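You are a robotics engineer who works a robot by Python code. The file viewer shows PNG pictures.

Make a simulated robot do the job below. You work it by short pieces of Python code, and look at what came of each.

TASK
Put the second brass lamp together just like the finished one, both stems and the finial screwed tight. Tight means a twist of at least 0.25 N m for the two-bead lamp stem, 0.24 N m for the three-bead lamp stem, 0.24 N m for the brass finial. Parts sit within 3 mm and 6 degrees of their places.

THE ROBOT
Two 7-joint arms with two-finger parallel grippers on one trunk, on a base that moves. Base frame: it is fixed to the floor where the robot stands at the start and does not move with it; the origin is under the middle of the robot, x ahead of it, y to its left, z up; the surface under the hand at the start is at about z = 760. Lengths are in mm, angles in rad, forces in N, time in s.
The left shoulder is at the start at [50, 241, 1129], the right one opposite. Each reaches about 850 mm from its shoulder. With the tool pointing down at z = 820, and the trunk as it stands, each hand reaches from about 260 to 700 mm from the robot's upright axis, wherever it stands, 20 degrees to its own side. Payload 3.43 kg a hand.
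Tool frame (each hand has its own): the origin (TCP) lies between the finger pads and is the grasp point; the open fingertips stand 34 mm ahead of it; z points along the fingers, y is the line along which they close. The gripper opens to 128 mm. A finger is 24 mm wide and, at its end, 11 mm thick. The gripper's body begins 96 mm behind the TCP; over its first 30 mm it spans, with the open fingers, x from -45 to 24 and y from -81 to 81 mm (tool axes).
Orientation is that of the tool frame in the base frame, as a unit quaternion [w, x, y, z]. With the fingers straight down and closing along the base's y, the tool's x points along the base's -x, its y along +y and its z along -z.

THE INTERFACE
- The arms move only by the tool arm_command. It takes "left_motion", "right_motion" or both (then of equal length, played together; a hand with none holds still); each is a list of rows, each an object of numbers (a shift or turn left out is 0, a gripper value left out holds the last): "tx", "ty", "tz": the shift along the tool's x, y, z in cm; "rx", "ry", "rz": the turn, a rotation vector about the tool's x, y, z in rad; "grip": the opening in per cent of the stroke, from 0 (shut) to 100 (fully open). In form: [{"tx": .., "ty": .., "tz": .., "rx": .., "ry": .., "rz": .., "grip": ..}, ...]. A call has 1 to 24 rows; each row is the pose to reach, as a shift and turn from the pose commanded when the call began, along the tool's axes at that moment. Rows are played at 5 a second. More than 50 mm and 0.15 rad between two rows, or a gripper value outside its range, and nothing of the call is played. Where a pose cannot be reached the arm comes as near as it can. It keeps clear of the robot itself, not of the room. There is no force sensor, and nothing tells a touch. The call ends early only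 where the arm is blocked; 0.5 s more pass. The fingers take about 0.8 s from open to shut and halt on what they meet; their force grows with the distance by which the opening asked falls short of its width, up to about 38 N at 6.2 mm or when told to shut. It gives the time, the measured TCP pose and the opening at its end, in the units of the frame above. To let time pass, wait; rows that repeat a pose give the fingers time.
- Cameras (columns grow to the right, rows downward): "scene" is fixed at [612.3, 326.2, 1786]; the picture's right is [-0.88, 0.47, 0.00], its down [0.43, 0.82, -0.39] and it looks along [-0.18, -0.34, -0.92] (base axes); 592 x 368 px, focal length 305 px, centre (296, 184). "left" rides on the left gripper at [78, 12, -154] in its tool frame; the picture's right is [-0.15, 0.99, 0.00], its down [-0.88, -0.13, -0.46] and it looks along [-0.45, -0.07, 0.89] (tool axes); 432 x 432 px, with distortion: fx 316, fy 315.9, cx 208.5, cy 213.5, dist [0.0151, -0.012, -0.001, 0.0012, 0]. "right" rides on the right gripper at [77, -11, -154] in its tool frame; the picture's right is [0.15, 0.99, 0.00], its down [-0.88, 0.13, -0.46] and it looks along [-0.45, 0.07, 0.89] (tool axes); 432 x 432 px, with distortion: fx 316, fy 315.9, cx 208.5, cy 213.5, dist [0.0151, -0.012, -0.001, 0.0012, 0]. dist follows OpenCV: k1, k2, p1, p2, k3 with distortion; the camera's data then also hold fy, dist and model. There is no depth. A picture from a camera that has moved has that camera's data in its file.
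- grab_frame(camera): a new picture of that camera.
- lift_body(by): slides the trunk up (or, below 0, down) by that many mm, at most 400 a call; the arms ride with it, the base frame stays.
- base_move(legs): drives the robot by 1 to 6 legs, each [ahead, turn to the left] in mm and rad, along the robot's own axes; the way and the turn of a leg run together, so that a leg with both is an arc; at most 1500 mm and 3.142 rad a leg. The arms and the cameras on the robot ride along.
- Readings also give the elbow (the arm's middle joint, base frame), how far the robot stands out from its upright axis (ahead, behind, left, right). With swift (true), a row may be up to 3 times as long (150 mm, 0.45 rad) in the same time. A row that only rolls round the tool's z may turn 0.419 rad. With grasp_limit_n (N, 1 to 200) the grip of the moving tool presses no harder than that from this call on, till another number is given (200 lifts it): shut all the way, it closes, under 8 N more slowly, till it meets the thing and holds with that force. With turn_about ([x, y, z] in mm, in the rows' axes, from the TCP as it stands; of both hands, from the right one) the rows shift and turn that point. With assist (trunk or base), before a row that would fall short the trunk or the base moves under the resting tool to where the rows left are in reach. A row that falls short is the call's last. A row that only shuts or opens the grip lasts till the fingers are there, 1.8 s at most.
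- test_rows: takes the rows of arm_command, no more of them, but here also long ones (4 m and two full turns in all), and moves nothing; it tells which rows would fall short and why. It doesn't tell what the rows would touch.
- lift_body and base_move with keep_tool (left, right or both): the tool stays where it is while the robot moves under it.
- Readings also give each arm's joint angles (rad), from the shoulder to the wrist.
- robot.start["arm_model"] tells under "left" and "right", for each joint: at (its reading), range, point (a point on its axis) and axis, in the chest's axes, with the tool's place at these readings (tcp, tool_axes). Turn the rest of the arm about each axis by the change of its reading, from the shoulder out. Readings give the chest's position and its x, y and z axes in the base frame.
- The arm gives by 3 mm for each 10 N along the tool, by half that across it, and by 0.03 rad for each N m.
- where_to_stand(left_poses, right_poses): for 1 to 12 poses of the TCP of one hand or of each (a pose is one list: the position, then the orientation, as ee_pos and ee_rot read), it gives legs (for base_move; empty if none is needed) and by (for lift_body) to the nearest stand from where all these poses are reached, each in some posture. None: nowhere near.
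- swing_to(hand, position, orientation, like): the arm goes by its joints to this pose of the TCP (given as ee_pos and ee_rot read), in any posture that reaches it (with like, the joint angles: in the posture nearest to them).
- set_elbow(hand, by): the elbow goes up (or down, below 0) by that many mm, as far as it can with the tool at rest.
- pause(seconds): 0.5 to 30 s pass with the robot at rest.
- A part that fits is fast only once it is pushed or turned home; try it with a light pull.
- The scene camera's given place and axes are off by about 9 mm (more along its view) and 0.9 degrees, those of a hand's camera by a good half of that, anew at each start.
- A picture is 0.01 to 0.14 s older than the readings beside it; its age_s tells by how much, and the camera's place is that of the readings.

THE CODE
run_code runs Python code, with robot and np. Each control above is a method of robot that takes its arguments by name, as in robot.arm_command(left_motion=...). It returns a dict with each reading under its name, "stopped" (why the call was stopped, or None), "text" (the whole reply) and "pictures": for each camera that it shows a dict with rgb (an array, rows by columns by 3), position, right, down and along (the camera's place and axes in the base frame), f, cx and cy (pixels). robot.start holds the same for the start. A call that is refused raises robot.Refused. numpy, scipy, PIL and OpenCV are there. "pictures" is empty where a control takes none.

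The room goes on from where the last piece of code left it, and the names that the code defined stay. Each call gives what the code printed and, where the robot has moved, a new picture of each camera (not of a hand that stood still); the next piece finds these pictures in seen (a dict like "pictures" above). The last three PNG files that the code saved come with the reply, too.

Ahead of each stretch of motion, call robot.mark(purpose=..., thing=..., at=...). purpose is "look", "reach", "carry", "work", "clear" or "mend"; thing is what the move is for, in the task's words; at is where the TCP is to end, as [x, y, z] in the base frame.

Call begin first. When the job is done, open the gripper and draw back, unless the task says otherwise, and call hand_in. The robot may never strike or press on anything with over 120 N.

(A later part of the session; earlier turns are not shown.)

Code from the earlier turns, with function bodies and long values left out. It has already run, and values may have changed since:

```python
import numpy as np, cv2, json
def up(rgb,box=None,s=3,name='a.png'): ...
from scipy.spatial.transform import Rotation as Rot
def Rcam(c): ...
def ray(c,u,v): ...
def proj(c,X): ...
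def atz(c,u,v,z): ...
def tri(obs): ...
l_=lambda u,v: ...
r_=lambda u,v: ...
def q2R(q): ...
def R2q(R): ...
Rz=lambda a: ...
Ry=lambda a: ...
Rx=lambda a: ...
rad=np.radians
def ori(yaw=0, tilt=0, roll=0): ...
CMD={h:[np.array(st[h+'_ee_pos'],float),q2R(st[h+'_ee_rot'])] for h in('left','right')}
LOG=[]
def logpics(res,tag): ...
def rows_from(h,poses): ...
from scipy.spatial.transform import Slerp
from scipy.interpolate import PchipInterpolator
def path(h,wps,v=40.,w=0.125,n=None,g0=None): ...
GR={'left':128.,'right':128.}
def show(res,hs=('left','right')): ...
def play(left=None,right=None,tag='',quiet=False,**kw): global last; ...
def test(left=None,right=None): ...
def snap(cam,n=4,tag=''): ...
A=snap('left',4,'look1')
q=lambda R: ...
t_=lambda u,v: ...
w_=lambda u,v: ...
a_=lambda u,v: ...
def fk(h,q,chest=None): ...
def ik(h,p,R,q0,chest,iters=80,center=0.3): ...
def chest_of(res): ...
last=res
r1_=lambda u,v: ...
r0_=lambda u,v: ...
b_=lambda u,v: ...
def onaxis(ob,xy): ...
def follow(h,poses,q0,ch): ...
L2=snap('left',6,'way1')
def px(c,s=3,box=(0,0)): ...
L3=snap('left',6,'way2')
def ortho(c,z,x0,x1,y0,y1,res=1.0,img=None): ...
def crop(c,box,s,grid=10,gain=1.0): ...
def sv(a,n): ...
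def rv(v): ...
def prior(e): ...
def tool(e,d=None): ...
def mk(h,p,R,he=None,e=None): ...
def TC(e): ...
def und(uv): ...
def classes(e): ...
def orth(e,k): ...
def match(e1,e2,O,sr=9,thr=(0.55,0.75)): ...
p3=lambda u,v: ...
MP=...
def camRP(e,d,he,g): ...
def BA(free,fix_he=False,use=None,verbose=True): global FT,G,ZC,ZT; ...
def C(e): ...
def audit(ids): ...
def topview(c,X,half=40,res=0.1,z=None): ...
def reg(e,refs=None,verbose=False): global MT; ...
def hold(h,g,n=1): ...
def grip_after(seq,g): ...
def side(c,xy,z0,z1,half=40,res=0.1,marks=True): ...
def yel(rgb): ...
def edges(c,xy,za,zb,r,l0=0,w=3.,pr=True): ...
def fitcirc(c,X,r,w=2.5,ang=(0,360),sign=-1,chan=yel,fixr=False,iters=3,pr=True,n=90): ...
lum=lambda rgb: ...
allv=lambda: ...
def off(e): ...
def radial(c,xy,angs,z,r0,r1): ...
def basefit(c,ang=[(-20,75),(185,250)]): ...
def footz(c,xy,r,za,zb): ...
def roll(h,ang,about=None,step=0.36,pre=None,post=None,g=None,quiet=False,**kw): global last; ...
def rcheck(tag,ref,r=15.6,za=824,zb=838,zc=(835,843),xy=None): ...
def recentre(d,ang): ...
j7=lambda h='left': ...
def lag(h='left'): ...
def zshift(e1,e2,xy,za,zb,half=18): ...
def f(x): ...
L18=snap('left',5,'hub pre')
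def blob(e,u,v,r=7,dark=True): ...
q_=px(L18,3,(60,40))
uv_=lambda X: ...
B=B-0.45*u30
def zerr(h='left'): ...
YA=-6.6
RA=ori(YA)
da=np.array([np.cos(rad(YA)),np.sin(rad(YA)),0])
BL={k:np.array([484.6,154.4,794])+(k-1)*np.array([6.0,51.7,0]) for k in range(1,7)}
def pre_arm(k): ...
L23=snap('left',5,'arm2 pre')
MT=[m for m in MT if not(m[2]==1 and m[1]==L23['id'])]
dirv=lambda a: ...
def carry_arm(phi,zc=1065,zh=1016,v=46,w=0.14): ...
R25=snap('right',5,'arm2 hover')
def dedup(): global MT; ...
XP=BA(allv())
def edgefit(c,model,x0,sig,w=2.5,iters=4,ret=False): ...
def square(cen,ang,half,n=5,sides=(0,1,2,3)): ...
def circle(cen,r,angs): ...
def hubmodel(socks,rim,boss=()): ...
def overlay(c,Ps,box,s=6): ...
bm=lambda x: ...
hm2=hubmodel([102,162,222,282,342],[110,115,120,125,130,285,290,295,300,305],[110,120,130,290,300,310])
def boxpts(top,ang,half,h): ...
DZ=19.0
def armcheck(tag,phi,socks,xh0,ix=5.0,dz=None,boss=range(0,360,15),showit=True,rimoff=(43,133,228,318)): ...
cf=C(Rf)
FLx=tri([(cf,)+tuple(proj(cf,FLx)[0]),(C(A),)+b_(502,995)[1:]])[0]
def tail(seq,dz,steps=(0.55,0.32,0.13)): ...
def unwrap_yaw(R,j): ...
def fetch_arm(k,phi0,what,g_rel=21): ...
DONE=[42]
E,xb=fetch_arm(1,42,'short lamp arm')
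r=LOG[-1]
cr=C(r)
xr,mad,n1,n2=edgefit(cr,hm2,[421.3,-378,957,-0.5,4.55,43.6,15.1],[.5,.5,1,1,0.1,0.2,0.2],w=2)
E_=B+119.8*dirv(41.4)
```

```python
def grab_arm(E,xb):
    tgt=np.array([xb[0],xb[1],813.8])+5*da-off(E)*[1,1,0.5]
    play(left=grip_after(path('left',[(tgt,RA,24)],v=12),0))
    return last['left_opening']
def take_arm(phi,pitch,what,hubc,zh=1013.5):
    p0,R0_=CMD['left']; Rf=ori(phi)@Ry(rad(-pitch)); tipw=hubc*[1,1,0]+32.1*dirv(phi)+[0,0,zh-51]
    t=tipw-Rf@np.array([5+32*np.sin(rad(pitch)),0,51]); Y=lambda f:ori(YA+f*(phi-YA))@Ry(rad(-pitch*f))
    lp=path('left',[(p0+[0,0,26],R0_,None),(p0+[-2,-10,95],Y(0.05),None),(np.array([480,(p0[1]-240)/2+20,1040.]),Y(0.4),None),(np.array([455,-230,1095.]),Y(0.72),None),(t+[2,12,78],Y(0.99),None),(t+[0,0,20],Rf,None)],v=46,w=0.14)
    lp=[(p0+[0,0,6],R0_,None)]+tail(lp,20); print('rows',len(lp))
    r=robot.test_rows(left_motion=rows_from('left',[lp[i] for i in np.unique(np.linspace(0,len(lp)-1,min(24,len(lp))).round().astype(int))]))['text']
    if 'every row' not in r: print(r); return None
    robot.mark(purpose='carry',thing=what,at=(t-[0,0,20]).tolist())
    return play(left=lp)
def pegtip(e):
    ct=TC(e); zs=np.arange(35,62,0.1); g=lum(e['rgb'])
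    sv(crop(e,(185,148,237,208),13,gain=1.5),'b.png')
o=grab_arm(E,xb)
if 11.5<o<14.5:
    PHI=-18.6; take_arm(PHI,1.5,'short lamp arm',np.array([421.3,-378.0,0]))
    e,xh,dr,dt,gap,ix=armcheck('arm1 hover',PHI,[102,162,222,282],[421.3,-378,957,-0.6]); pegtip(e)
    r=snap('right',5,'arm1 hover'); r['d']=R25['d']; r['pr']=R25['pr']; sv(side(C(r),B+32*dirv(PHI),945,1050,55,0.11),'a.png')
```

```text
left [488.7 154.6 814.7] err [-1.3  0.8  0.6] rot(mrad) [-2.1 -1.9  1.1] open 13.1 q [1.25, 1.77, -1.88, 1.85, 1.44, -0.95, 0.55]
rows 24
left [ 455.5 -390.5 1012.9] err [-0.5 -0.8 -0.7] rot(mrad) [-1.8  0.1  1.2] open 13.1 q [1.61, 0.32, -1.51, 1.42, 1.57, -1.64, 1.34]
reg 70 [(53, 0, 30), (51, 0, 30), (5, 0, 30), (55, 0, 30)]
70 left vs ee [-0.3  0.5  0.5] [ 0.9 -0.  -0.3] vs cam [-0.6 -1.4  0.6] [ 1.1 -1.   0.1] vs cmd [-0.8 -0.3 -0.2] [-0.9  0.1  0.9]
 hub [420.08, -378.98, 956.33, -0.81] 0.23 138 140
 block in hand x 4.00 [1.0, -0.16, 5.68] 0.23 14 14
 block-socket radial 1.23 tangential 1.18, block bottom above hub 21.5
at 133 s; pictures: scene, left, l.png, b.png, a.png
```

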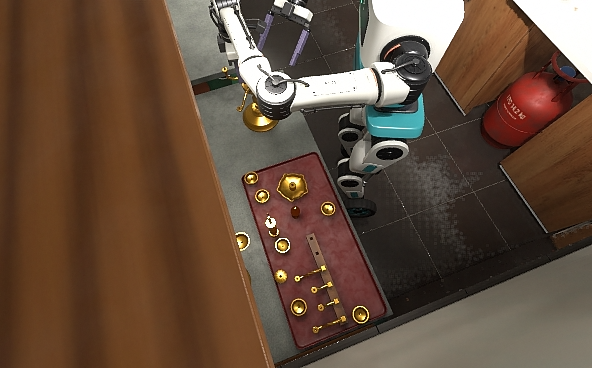

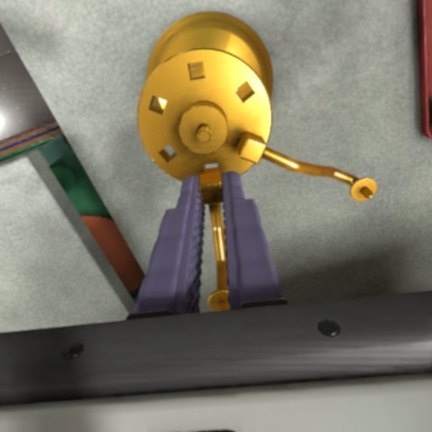

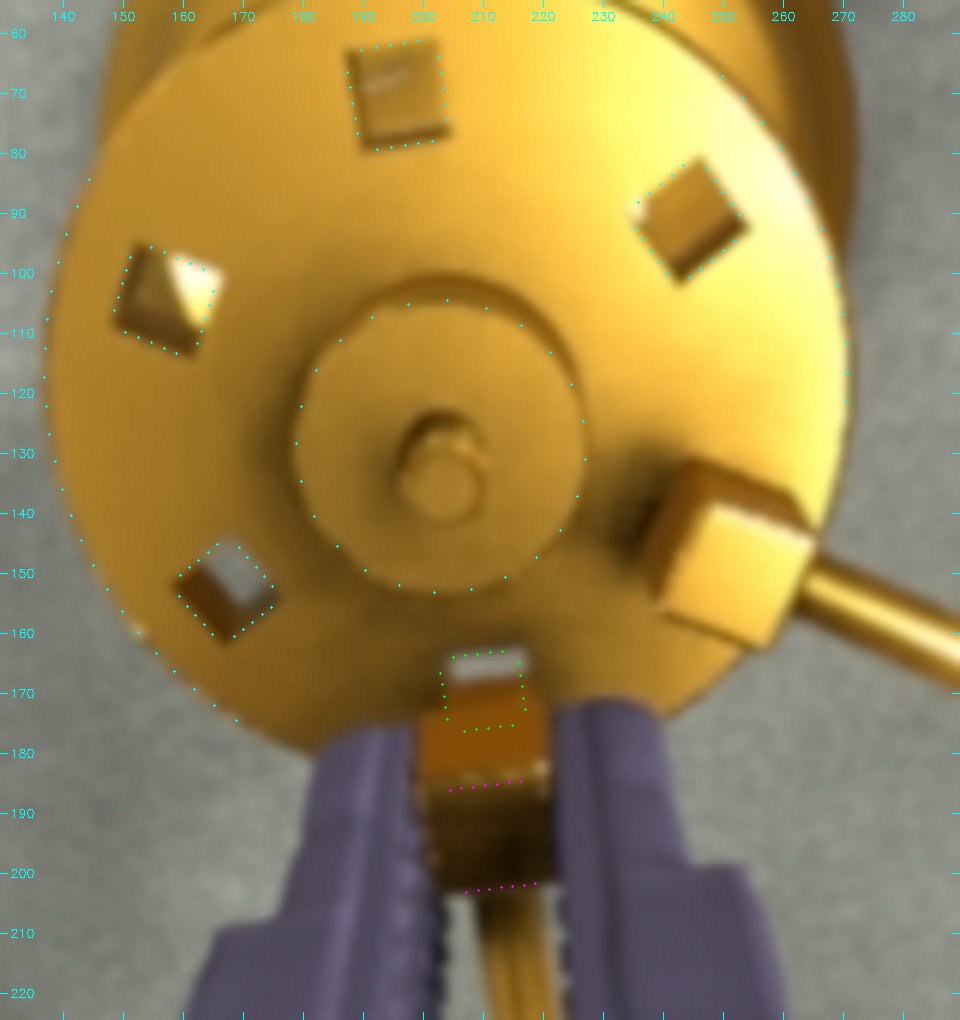

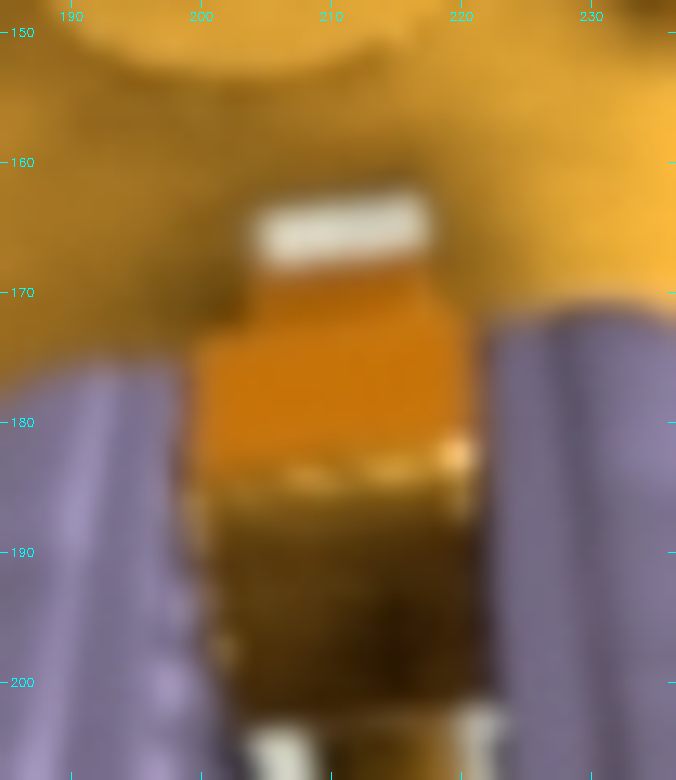

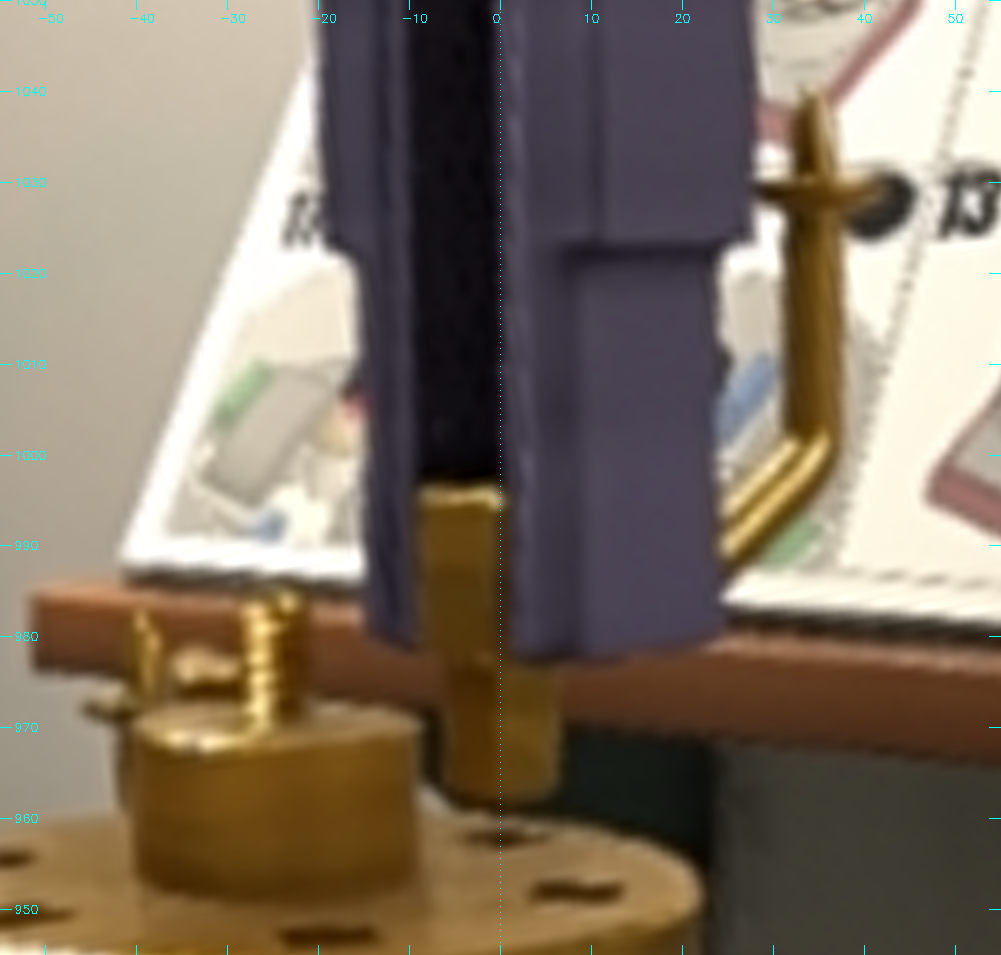

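```python
def nudge(dr,dt,dz,phi,v=3):
    p0,R0_=CMD['left']; p1=p0+dr*dirv(phi)+dt*dirv(phi+90)
    return play(left=path('left',[(p1+[0,0,dz],R0_,None)],v=v))
def rside(xy,z0,z1,half,res,tag='',name='a.png',ref=None):
    r=snap('right',5,tag); ref=ref or R25; r['d']=ref['d']; r['pr']=ref['pr']; sv(side(C(r),xy,z0,z1,half,res),name); return r
nudge(-1.1,-1.25,-2.7,PHI)
e,xh,dr,dt,gap,ix=armcheck('arm1 near',PHI,[102,162,222,282],xh,ix=4.2,showit=False); pegtip(e)
r=rside(B+32*dirv(PHI),945,1000,30,0.07)
```

```text
left [ 455.8 -390.1 1011.2] err [1.3 0.4 0.3] rot(mrad) [-1.1  4.1 -0.8] open 13.1 q [1.61, 0.31, -1.51, 1.42, 1.57, -1.63, 1.34]
reg 72 [(70, 0, 30), (53, 0, 30), (51, 0, 30), (5, 0, 30)]
72 left vs ee [-1.6 -0.9 -0.2] [ 1.  -3.1  1.5] vs cam [-0.4 -0.8  0.2] [ 1.7 -1.4  0.6] vs cmd [-0.4 -0.5  0. ] [-0.1  1.   0.8]
 hub [420.35, -379.21, 956.47, -0.78] 0.2 137 140
 block in hand x 3.99 [0.21, -0.31, 5.69] 0.2 14 14
 block-socket radial 0.23 tangential 0.01, block bottom above hub 18.9
at 134 s; pictures: scene, b.png, a.png
```

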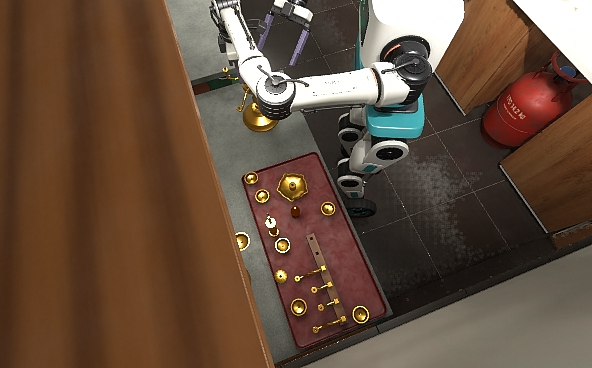

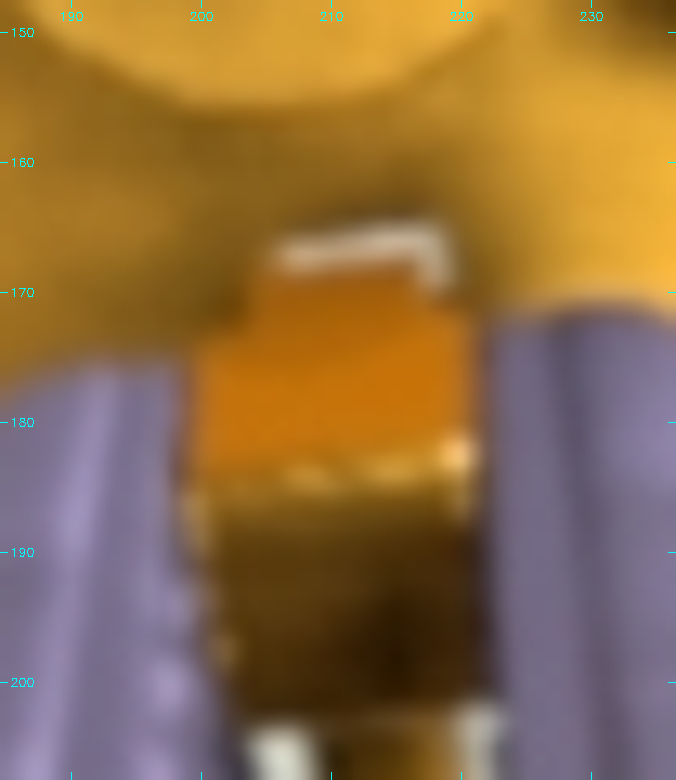

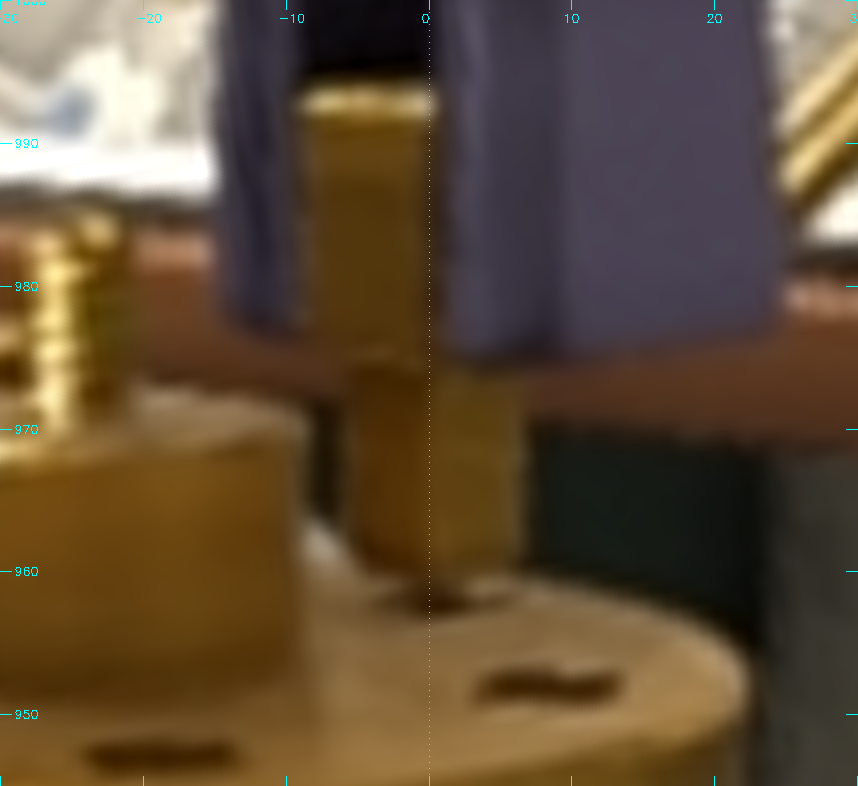

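```python
def insert_arm(phi,dr,dt,gap,what,xh,socks,ix):
    g=gap-1.7; robot.mark(purpose='work',thing=what,at=(CMD['left'][0]-[0,0,g]).tolist())
    z0=zerr(); nudge(-dr,-dt,-(g-11),phi,v=3)
    if zerr()-z0>2.2: print('RESISTS'); return False
    nudge(0,0,-13.3,phi,v=4.5)
    e,xh2,dr,dt,gap,ix=armcheck('arm home',phi,socks,xh,ix=ix)
    r=rside(B+32*dirv(phi),935,1030,55,0.11)
    return gap,xh2
print(insert_arm(PHI,0.15,0,gap,'short lamp arm',xh,[102,162,222,282],4.0))
```

```text
left [ 456.5 -389.8 1006.9] err [2.1 0.7 2.2] rot(mrad) [-6.1 -1.2  1.2] open 13.1 q [1.6, 0.32, -1.52, 1.43, 1.56, -1.63, 1.34]
left [ 455.7 -390.8  993.7] err [ 1.3 -0.3  2.3] rot(mrad) [-2.4 -3.8 -0.7] open 13.1 q [1.58, 0.31, -1.53, 1.43, 1.54, -1.61, 1.34]
reg 74 [(72, 0, 30), (70, 0, 30), (53, 0, 30), (51, 0, 30)]
74 left vs ee [-0.9  0.8 -0.7] [1.7 3.1 1.1] vs cam [0.3 1.  0.7] [ 0.2  0.3 -0.3] vs cmd [0.4 0.4 1.6] [-0.7 -0.7  0.4]
 hub [420.46, -378.26, 956.63, -1.49] 0.21 139 140
 block in hand x 3.97 [0.03, -0.32, 5.67] 0.21 14 14
 block-socket radial 0.80 tangential 0.62, block bottom above hub 0.8
(np.float64(0.7505078900609305), array([ 420.5, -378.3,  956.6,   -1.5,    4.6,   43.7,   14.7]))
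at 136 s; pictures: scene, left, l.png, a.png
```

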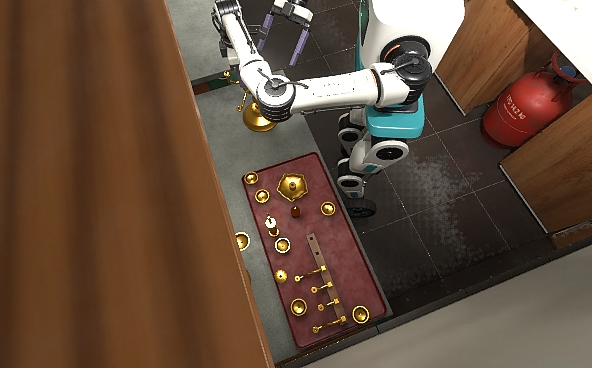

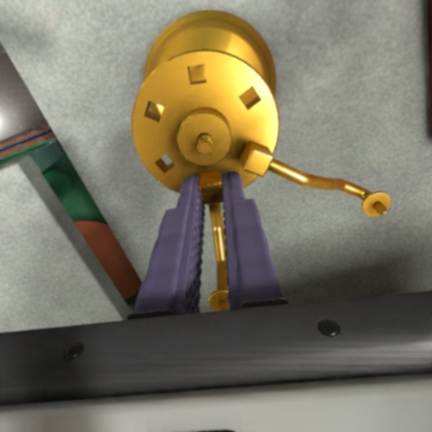

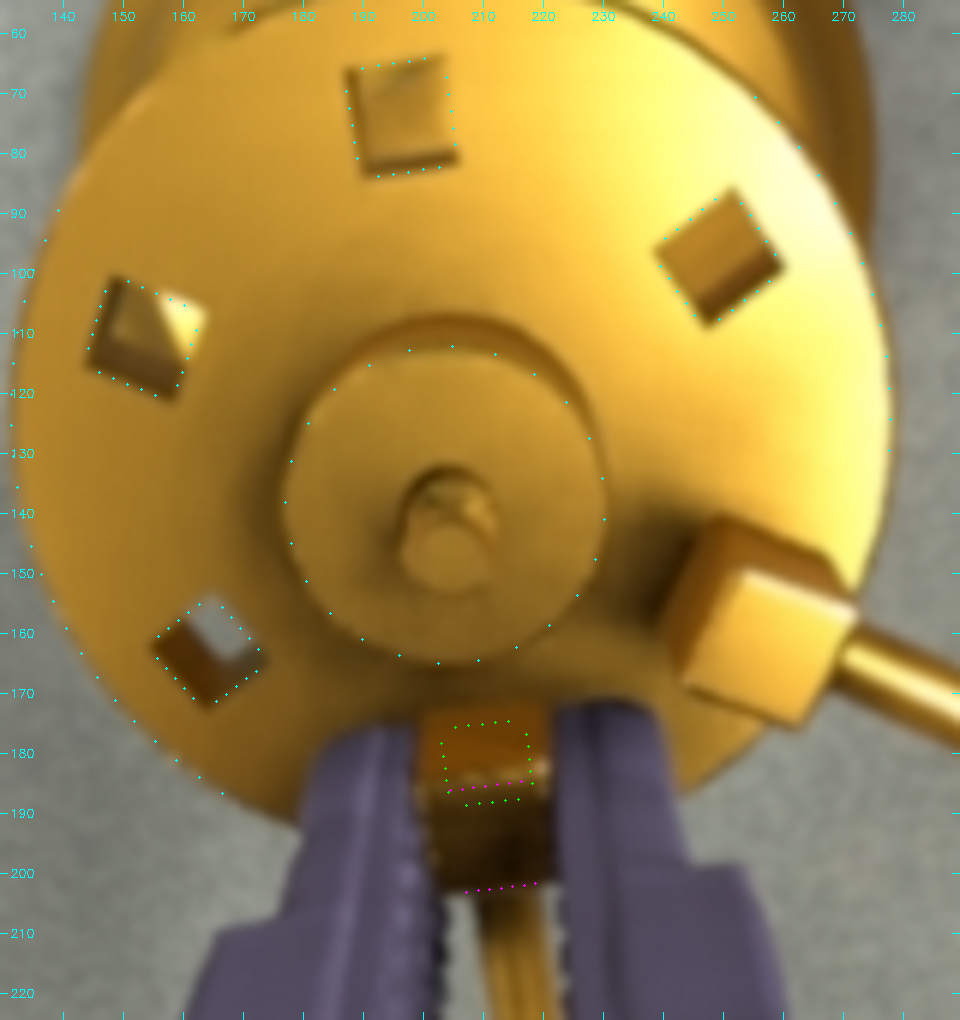

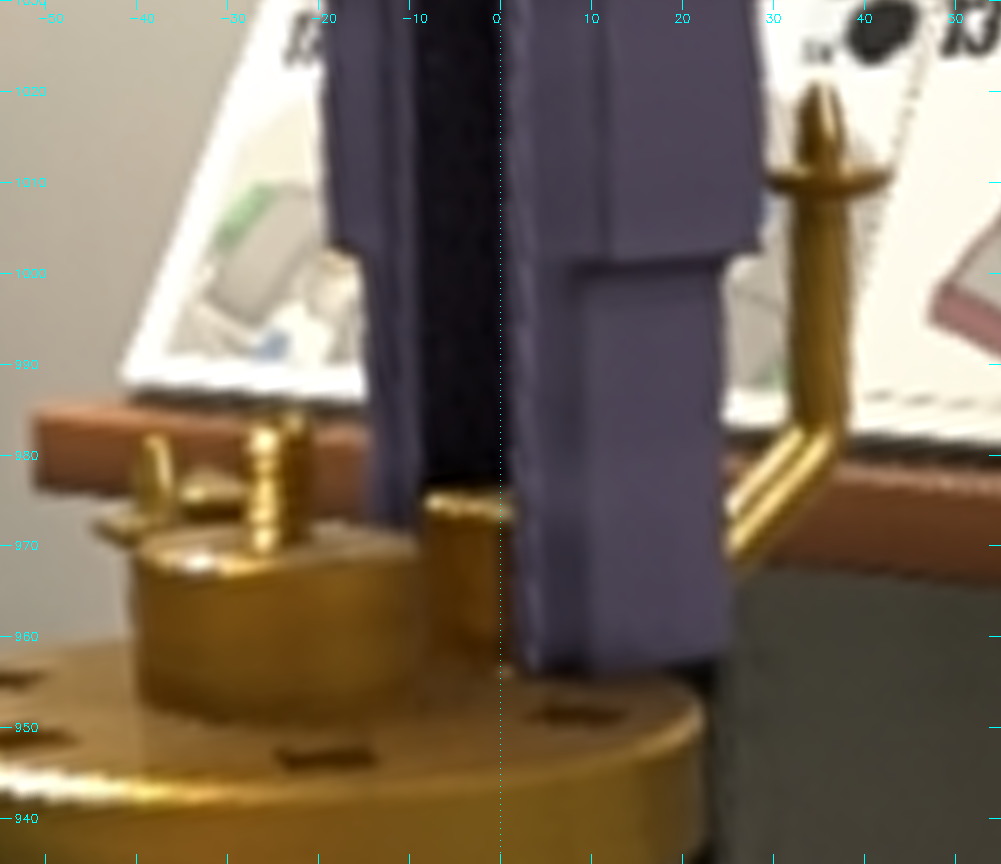

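```python
import inspect
def fetch_arm(k,phi0,what,g_rel=21):
    p0,R0_=CMD['left']; robot.mark(purpose='clear',thing='lamp arm',at=(p0+[0,0,45]).tolist())
    play(left=hold('left',g_rel),quiet=True)
    t=pre_arm(k); Y=lambda f:ori(phi0+f*(YA-phi0)); big=abs(YA-phi0)>100
    lp=path('left',[(p0+[0,0,28],R0_,g_rel),(p0+[2,8,85],Y(0.03),g_rel+2),(np.array([455,-230,1090.]),Y(0.3),28),(np.array([480,(t[1]-240)/2+20,1025.]),Y(0.62),30),(t+[0,-25,85],Y(0.95),32),(t+[0,0,20],RA,32)],v=46,w=0.14)
    lp=[(p0+[0,0,6],R0_,g_rel)]+tail(lp,20)
    robot.mark(purpose='reach',thing=what,at=(t-[0,0,32]).tolist())
    res=play(left=lp); print('rows',len(lp))
    e=snap('left',5,'arm%d pre'%k); c=C(e); audit([e['id']])
    bm=lambda x:tuple(np.array(v) for v in square([x[0],x[1],794.4],x[2],x[3],n=7))
    xb,mad,n1,n2=edgefit(c,bm,[BL[k][0],BL[k][1],YA,6.3],[4,4,2,0.4],w=4.5,iters=5); print('block',np.round(xb,2).tolist(),round(mad,2),n1,n2)
    sv(overlay(c,[(bm(xb)[0],(0,255,255))],(130,120,300,310),5),'l.png')
    rside(B,915,1055,135,0.22,'arm placed')
    return e,xb
def armcheck(tag,phi,socks,xh0,ix=5.0,dz=None,boss=range(0,360,15),showit=True):
    e=snap('left',5,tag); c=reg(e); pT,RT=tool(e); dz=DZ if dz is None else dz; nom=42+60*round((phi-42)/60)
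    rim=[a for a in range(nom+38,nom+323,4) if all(abs((a-o+180)%360-180)>22 for o in DONE) and abs((a-nom)%360-180)>42]
    hm=hubmodel(socks,rim,boss); done=[a for a in DONE]
    xh,mad,n1,n2=edgefit(c,hm,[xh0[0],xh0[1],956.7,xh0[3],4.57,43.6,14.9],[3,3,.6,1.5,.1,.15,.15],w=3.5); print(' hub',np.round(xh[:4],2).tolist(),round(mad,2),n1,n2)
    b0=pT+RT@[ix,0,dz]
    def bm(x):
        cen=b0+x[0]*dirv(phi); return tuple(np.array(v) for v in square(cen,phi+x[1],x[2],n=7,sides=(0,2)))
    xb,mad,n1,n2=edgefit(c,bm,[0,0,6.0],[3,1.5,0.3],w=3); bb=b0+xb[0]*dirv(phi); print(' block in hand x %.2f'%(ix-xb[0]),np.round(xb,2).tolist(),round(mad,2),n1,n2)
    sk=xh[:3]+32.1*dirv(nom+xh[3]); d=bb-sk; dr,dt=d@dirv(phi),d@dirv(phi+90)
    print(' block-socket radial %.2f tangential %.2f, block bottom above hub %.1f'%(dr,dt,d[2]-16.5))
    if showit: sv(overlay(c,[(hm(xh)[0],(0,255,255)),(bm(xb)[0],(255,0,255)),(square(sk,nom+xh[3],xh[4])[0],(0,255,0))],(130,55,290,225),6),'l.png')
    return e,xh,dr,dt,d[2]-16.5,ix-xb[0]
DONE=[42,342]
E,xb=fetch_arm(4,PHI,'short lamp arm')
```

```text
left [509.1 308.5 846. ] err [ 0.6 -0.  -0.4] rot(mrad) [ 0.1  2.  -0.9] open 31.2 q [1.51, 1.94, -1.96, 1.48, 1.64, -1.13, -0.05]
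rows 27
76 left vs ee [-0.8  0.1 -0.7] [-0.1 -0.9  0.6] vs cam [ 0.8 -0.1  0.7] [ 0.1  0.9 -0.6] vs cmd [-0.2  0.1 -1.1] [ 0.   1.1 -0.3]
block [504.84, 310.23, -6.41, 7.03] 0.19 26 28
at 144 s; pictures: scene, left, l.png, a.png
```

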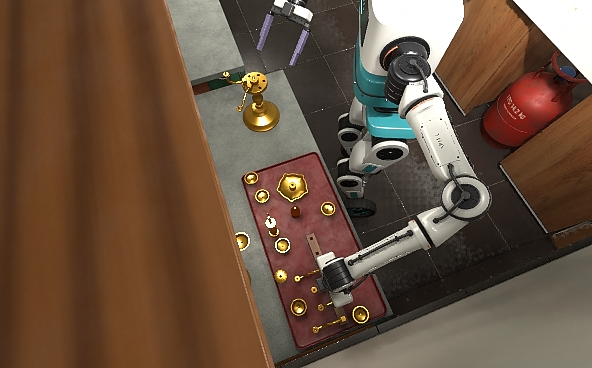

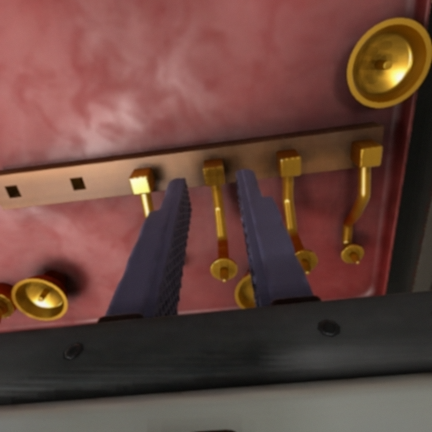

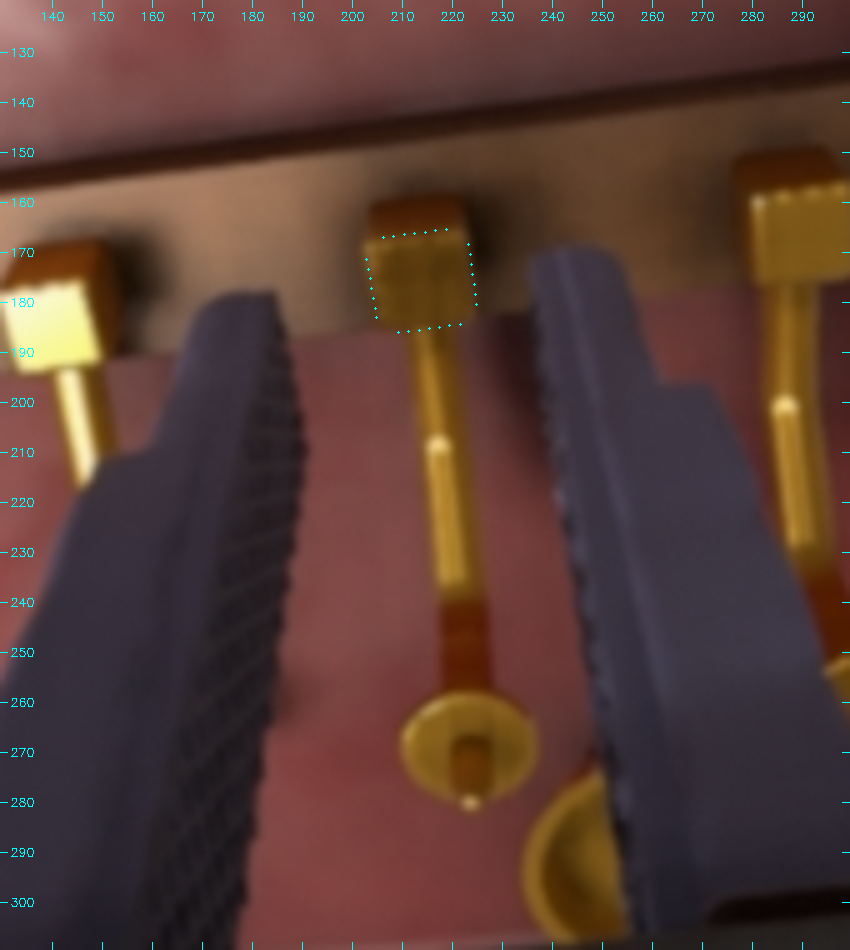

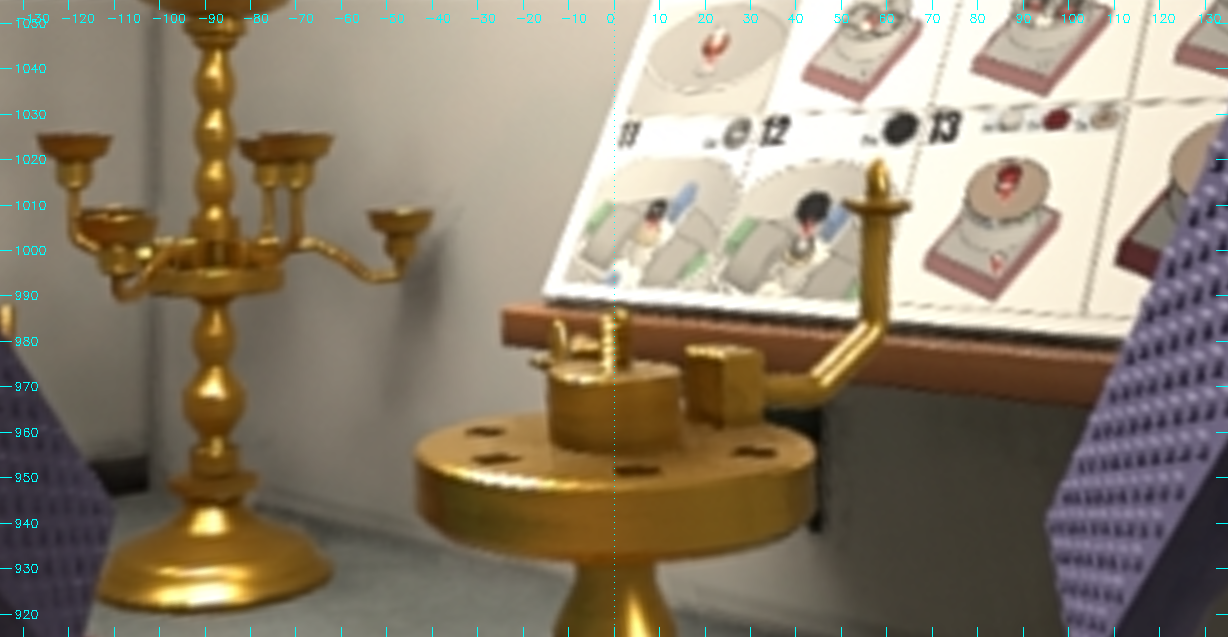

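```python
def path2(h,wps,first=6.,last_=20.,vmax=49.5,wmax=0.148):
    """long free move: short straight start, full speed between, slow straight finish; as few rows as the limits allow"""
    p0,R0=CMD[h]; ps=[p0]+[np.array(x[0],float) for x in wps]; Rs=[R0]+[x[1] for x in wps]; gs=[GR[h]]
    for x in wps: gs.append(gs[-1] if x[2] is None else x[2])
    d=[max(np.linalg.norm(ps[i+1]-ps[i])/vmax,Rot.from_matrix(Rs[i].T@Rs[i+1]).magnitude()/wmax,0.2) for i in range(len(wps))]
    s=np.r_[0,np.cumsum(d)]; fp=PchipInterpolator(s,np.array(ps)); sl=Slerp(s,Rot.from_matrix(Rs))
    ss=np.linspace(0,s[-1],1500); Pp=fp(ss); Rr_=sl(ss)
    ds=np.maximum(np.linalg.norm(np.diff(Pp,axis=0),axis=1)/vmax,(Rr_[:-1].inv()*Rr_[1:]).magnitude()/wmax); cs=np.r_[0,np.cumsum(ds)]
    head=[first/vmax,(first+19)/vmax]; tl=[3.5/vmax,13/vmax,37/vmax]
    a,b=head[-1],cs[-1]-tl[-1]; n=int(np.ceil(b-a))
    u=np.r_[head[:-1],np.linspace(a,b,n+1),cs[-1]-tl[1],cs[-1]-tl[0],cs[-1]]; u=np.interp(u,cs,ss)
    out=[(fp(x),sl(min(x,s[-1])).as_matrix(),float(np.interp(x,s,gs))) for x in u]
    if all(x[2] is None for x in wps): out=[(a,b,None) for a,b,c in out]
    return out
def reach_ok(lp):
    r=robot.test_rows(left_motion=rows_from('left',[lp[i] for i in np.unique(np.linspace(0,len(lp)-1,min(24,len(lp))).round().astype(int))]))['text']
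    if 'every row' not in r: print(r); return False
    return True
def take_arm(phi,pitch,what,hubc,zh=1013.5):
    p0,R0_=CMD['left']; Rf=ori(phi)@Ry(rad(-pitch)); tipw=hubc*[1,1,0]+32.1*dirv(phi)+[0,0,zh-51]
    t=tipw-Rf@np.array([4.7+32*np.sin(rad(pitch)),0,51]); Y=lambda f:ori(YA+f*(phi-YA))@Ry(rad(-pitch*f))
    lp=path2('left',[(p0+[0,0,26],R0_,None),(p0+[-2,-15,80],Y(0.05),None),(np.array([480,(p0[1]-230)/2,1010.]),Y(0.42),None),(np.array([452,-240,1088.]),Y(0.78),None),(t+[1,8,70],Y(0.99),None),(t+[0,0,24],Rf,None),(t,Rf,None)]); print('rows',len(lp))
    if not reach_ok(lp): return None
    robot.mark(purpose='carry',thing=what,at=(t-[0,0,20]).tolist())
    return play(left=lp)
o=grab_arm(E,xb)
if 11.5<o<14.5:
    PHI=-259.5; SOCKS=[162,222,282]; take_arm(PHI,1.5,'short lamp arm',np.array([420.8,-378.2,0]))
    e,xh,dr,dt,gap,ix=armcheck('arm4 hover',PHI,SOCKS,[420.8,-378.2,957,-1.5]); pegtip(e)
    r=rside(B+32*dirv(PHI),945,1030,55,0.11)
```

```text
left [510.2 308.9 813.4] err [ 0.2 -0.7 -1. ] rot(mrad) [-1.9  2.1 -0.9] open 12.9 q [1.53, 1.89, -2.08, 1.42, 1.68, -1.03, -0.07]
rows 36
left hand would fall short: row 16, 17, 18, 19, 20, 21, 22, 23, 24 (row 16: joint 3, 7 at its end (1 is at the shoulder); short by 11.0 mm and 1.292 rad; another posture of the arm reaches the last pose; with assist the robot looks for a place from which the rows are in reach)
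reg 78 [(57, 1, 3), (11, 1, 3)]
78 left vs ee [-0.   0.4 -0.2] [ 0.4 -1.3  0.7] vs cam [-0.5 -1.   1.4] [-0.9  1.8  0. ] vs cmd [ 0.2 -0.3 -1.1] [-1.5  0.8 -0.2]
numpy/_core/fromnumeric.py:3860: RuntimeWarning: Mean of empty slice.
  return _methods._mean(a, axis=axis, dtype=dtype,
numpy/_core/_methods.py:144: RuntimeWarning: invalid value encountered in scalar divide
  ret = ret.dtype.type(ret / rcount)
 hub [420.8, -378.2, 956.7, -1.5] nan 0 112
 block in hand x 5.12 [-0.12, -0.31, 7.08] 0.3 7 14
 block-socket radial 628.88 tangential -208.38, block bottom above hub -179.0
at 146 s; pictures: scene, left, l.png, b.png, a.png
```

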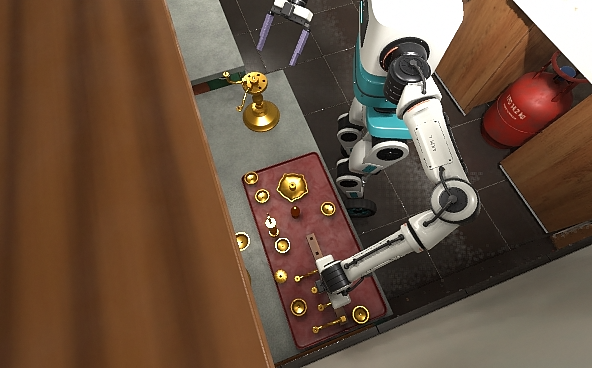

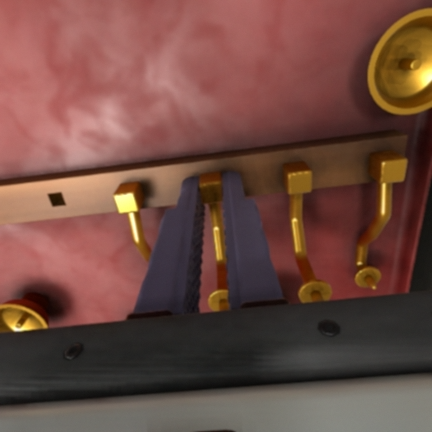

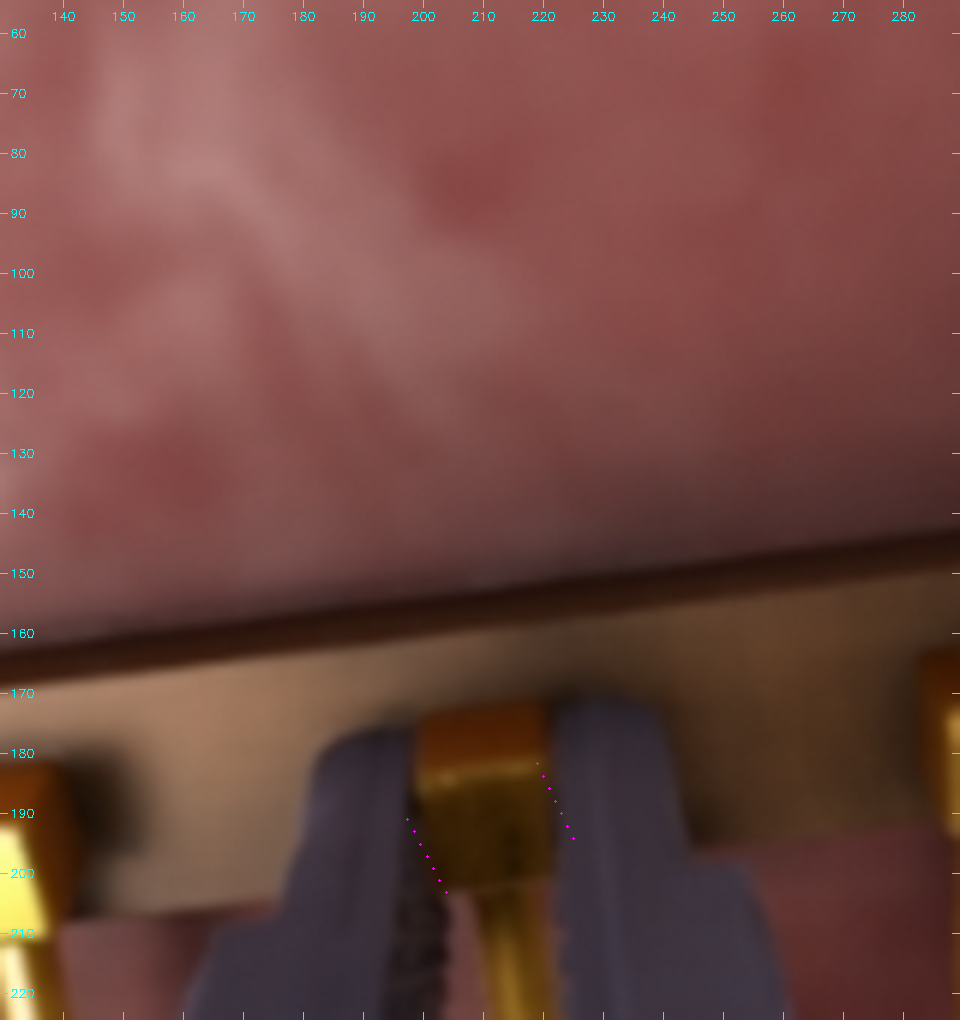

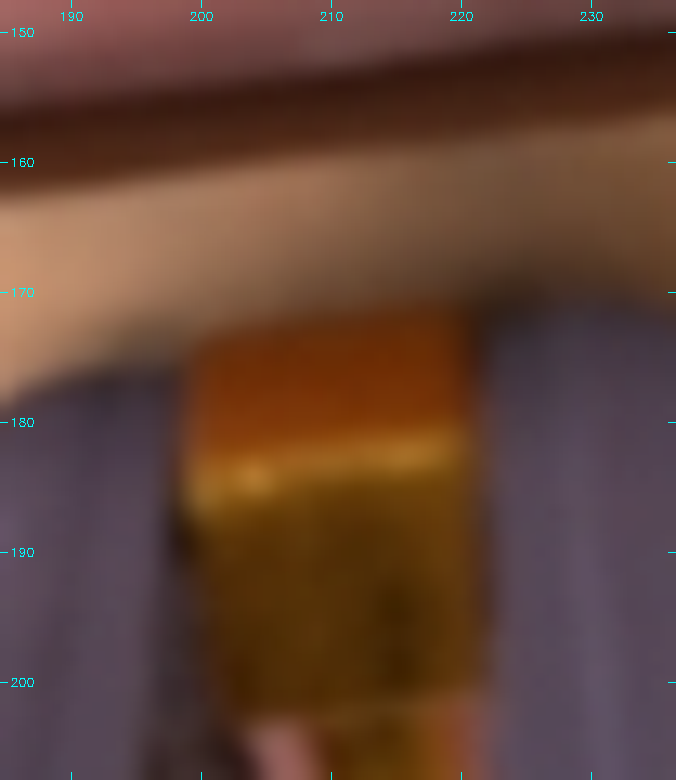

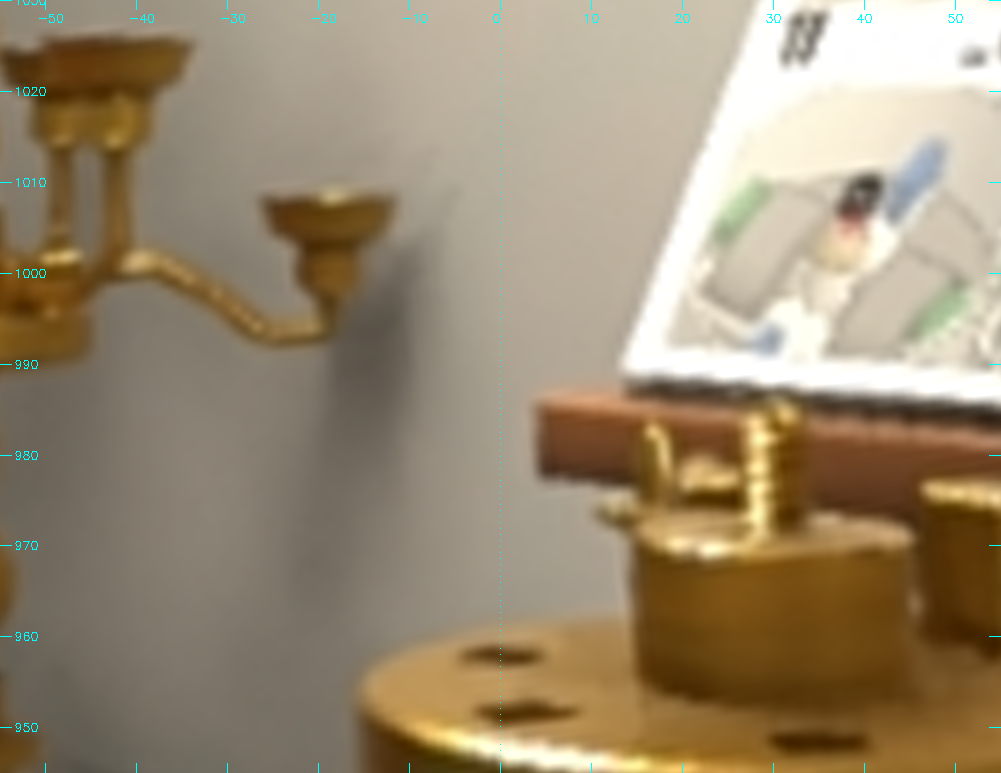

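```python
MT=[m for m in MT if not(m[2]==1 and m[1]>12)]
def rows_from(h,poses):
    p0,R0=CMD[h]; rows=[]; prev=np.zeros(3)
    for p,R,g in poses:
        t=R0.T@(np.array(p)-p0)/10; r=Rot.from_matrix(R0.T@R).as_rotvec(); n=np.linalg.norm(r)
        if n>1e-6:
            alt=r*(1-2*np.pi/n)
            if np.linalg.norm(alt-prev)<np.linalg.norm(r-prev): r=alt
        prev=r
        d=dict(tx=float(t[0]),ty=float(t[1]),tz=float(t[2]),rx=float(r[0]),ry=float(r[1]),rz=float(r[2]))
        if g is not None: d['grip']=float(np.clip(g/128*100,0,100))
        rows.append(d)
    return rows
res=take_arm(PHI,1.5,'short lamp arm',np.array([420.8,-378.2,0]))
if res:
    e,xh,dr,dt,gap,ix=armcheck('arm4 hover',PHI,SOCKS,[420.8,-378.2,957,-1.5]); pegtip(e)
    r=rside(B+32*dirv(PHI),945,1030,55,0.11)
```

```text
rows 36
left [ 414.1 -343.2 1013.9] err [-0.1 -0.7  0.3] rot(mrad) [-4.7 -1.4 -1.9] open 12.9 q [1.65, 0.44, -1.53, 1.68, 1.66, -1.66, -2.72]
reg 80 [(5, 0, 30), (53, 0, 30), (51, 0, 30), (55, 0, 30)]
80 left vs ee [-1.4  0.2 -0.5] [ 3.9  0.2 -0.1] vs cam [-0.4 -1.3  0.2] [ 4.6 -5.6 -2.5] vs cmd [-1.5 -0.5 -0.2] [-0.8 -1.2 -2.1]
 hub [419.1, -377.95, 956.49, -1.53] 0.14 109 112
 block in hand x 4.78 [0.22, 0.32, 6.06] 0.34 14 14
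 block-socket radial -0.90 tangential -0.08, block bottom above hub 21.3
at 154 s; pictures: scene, left, l.png, b.png, a.png
```

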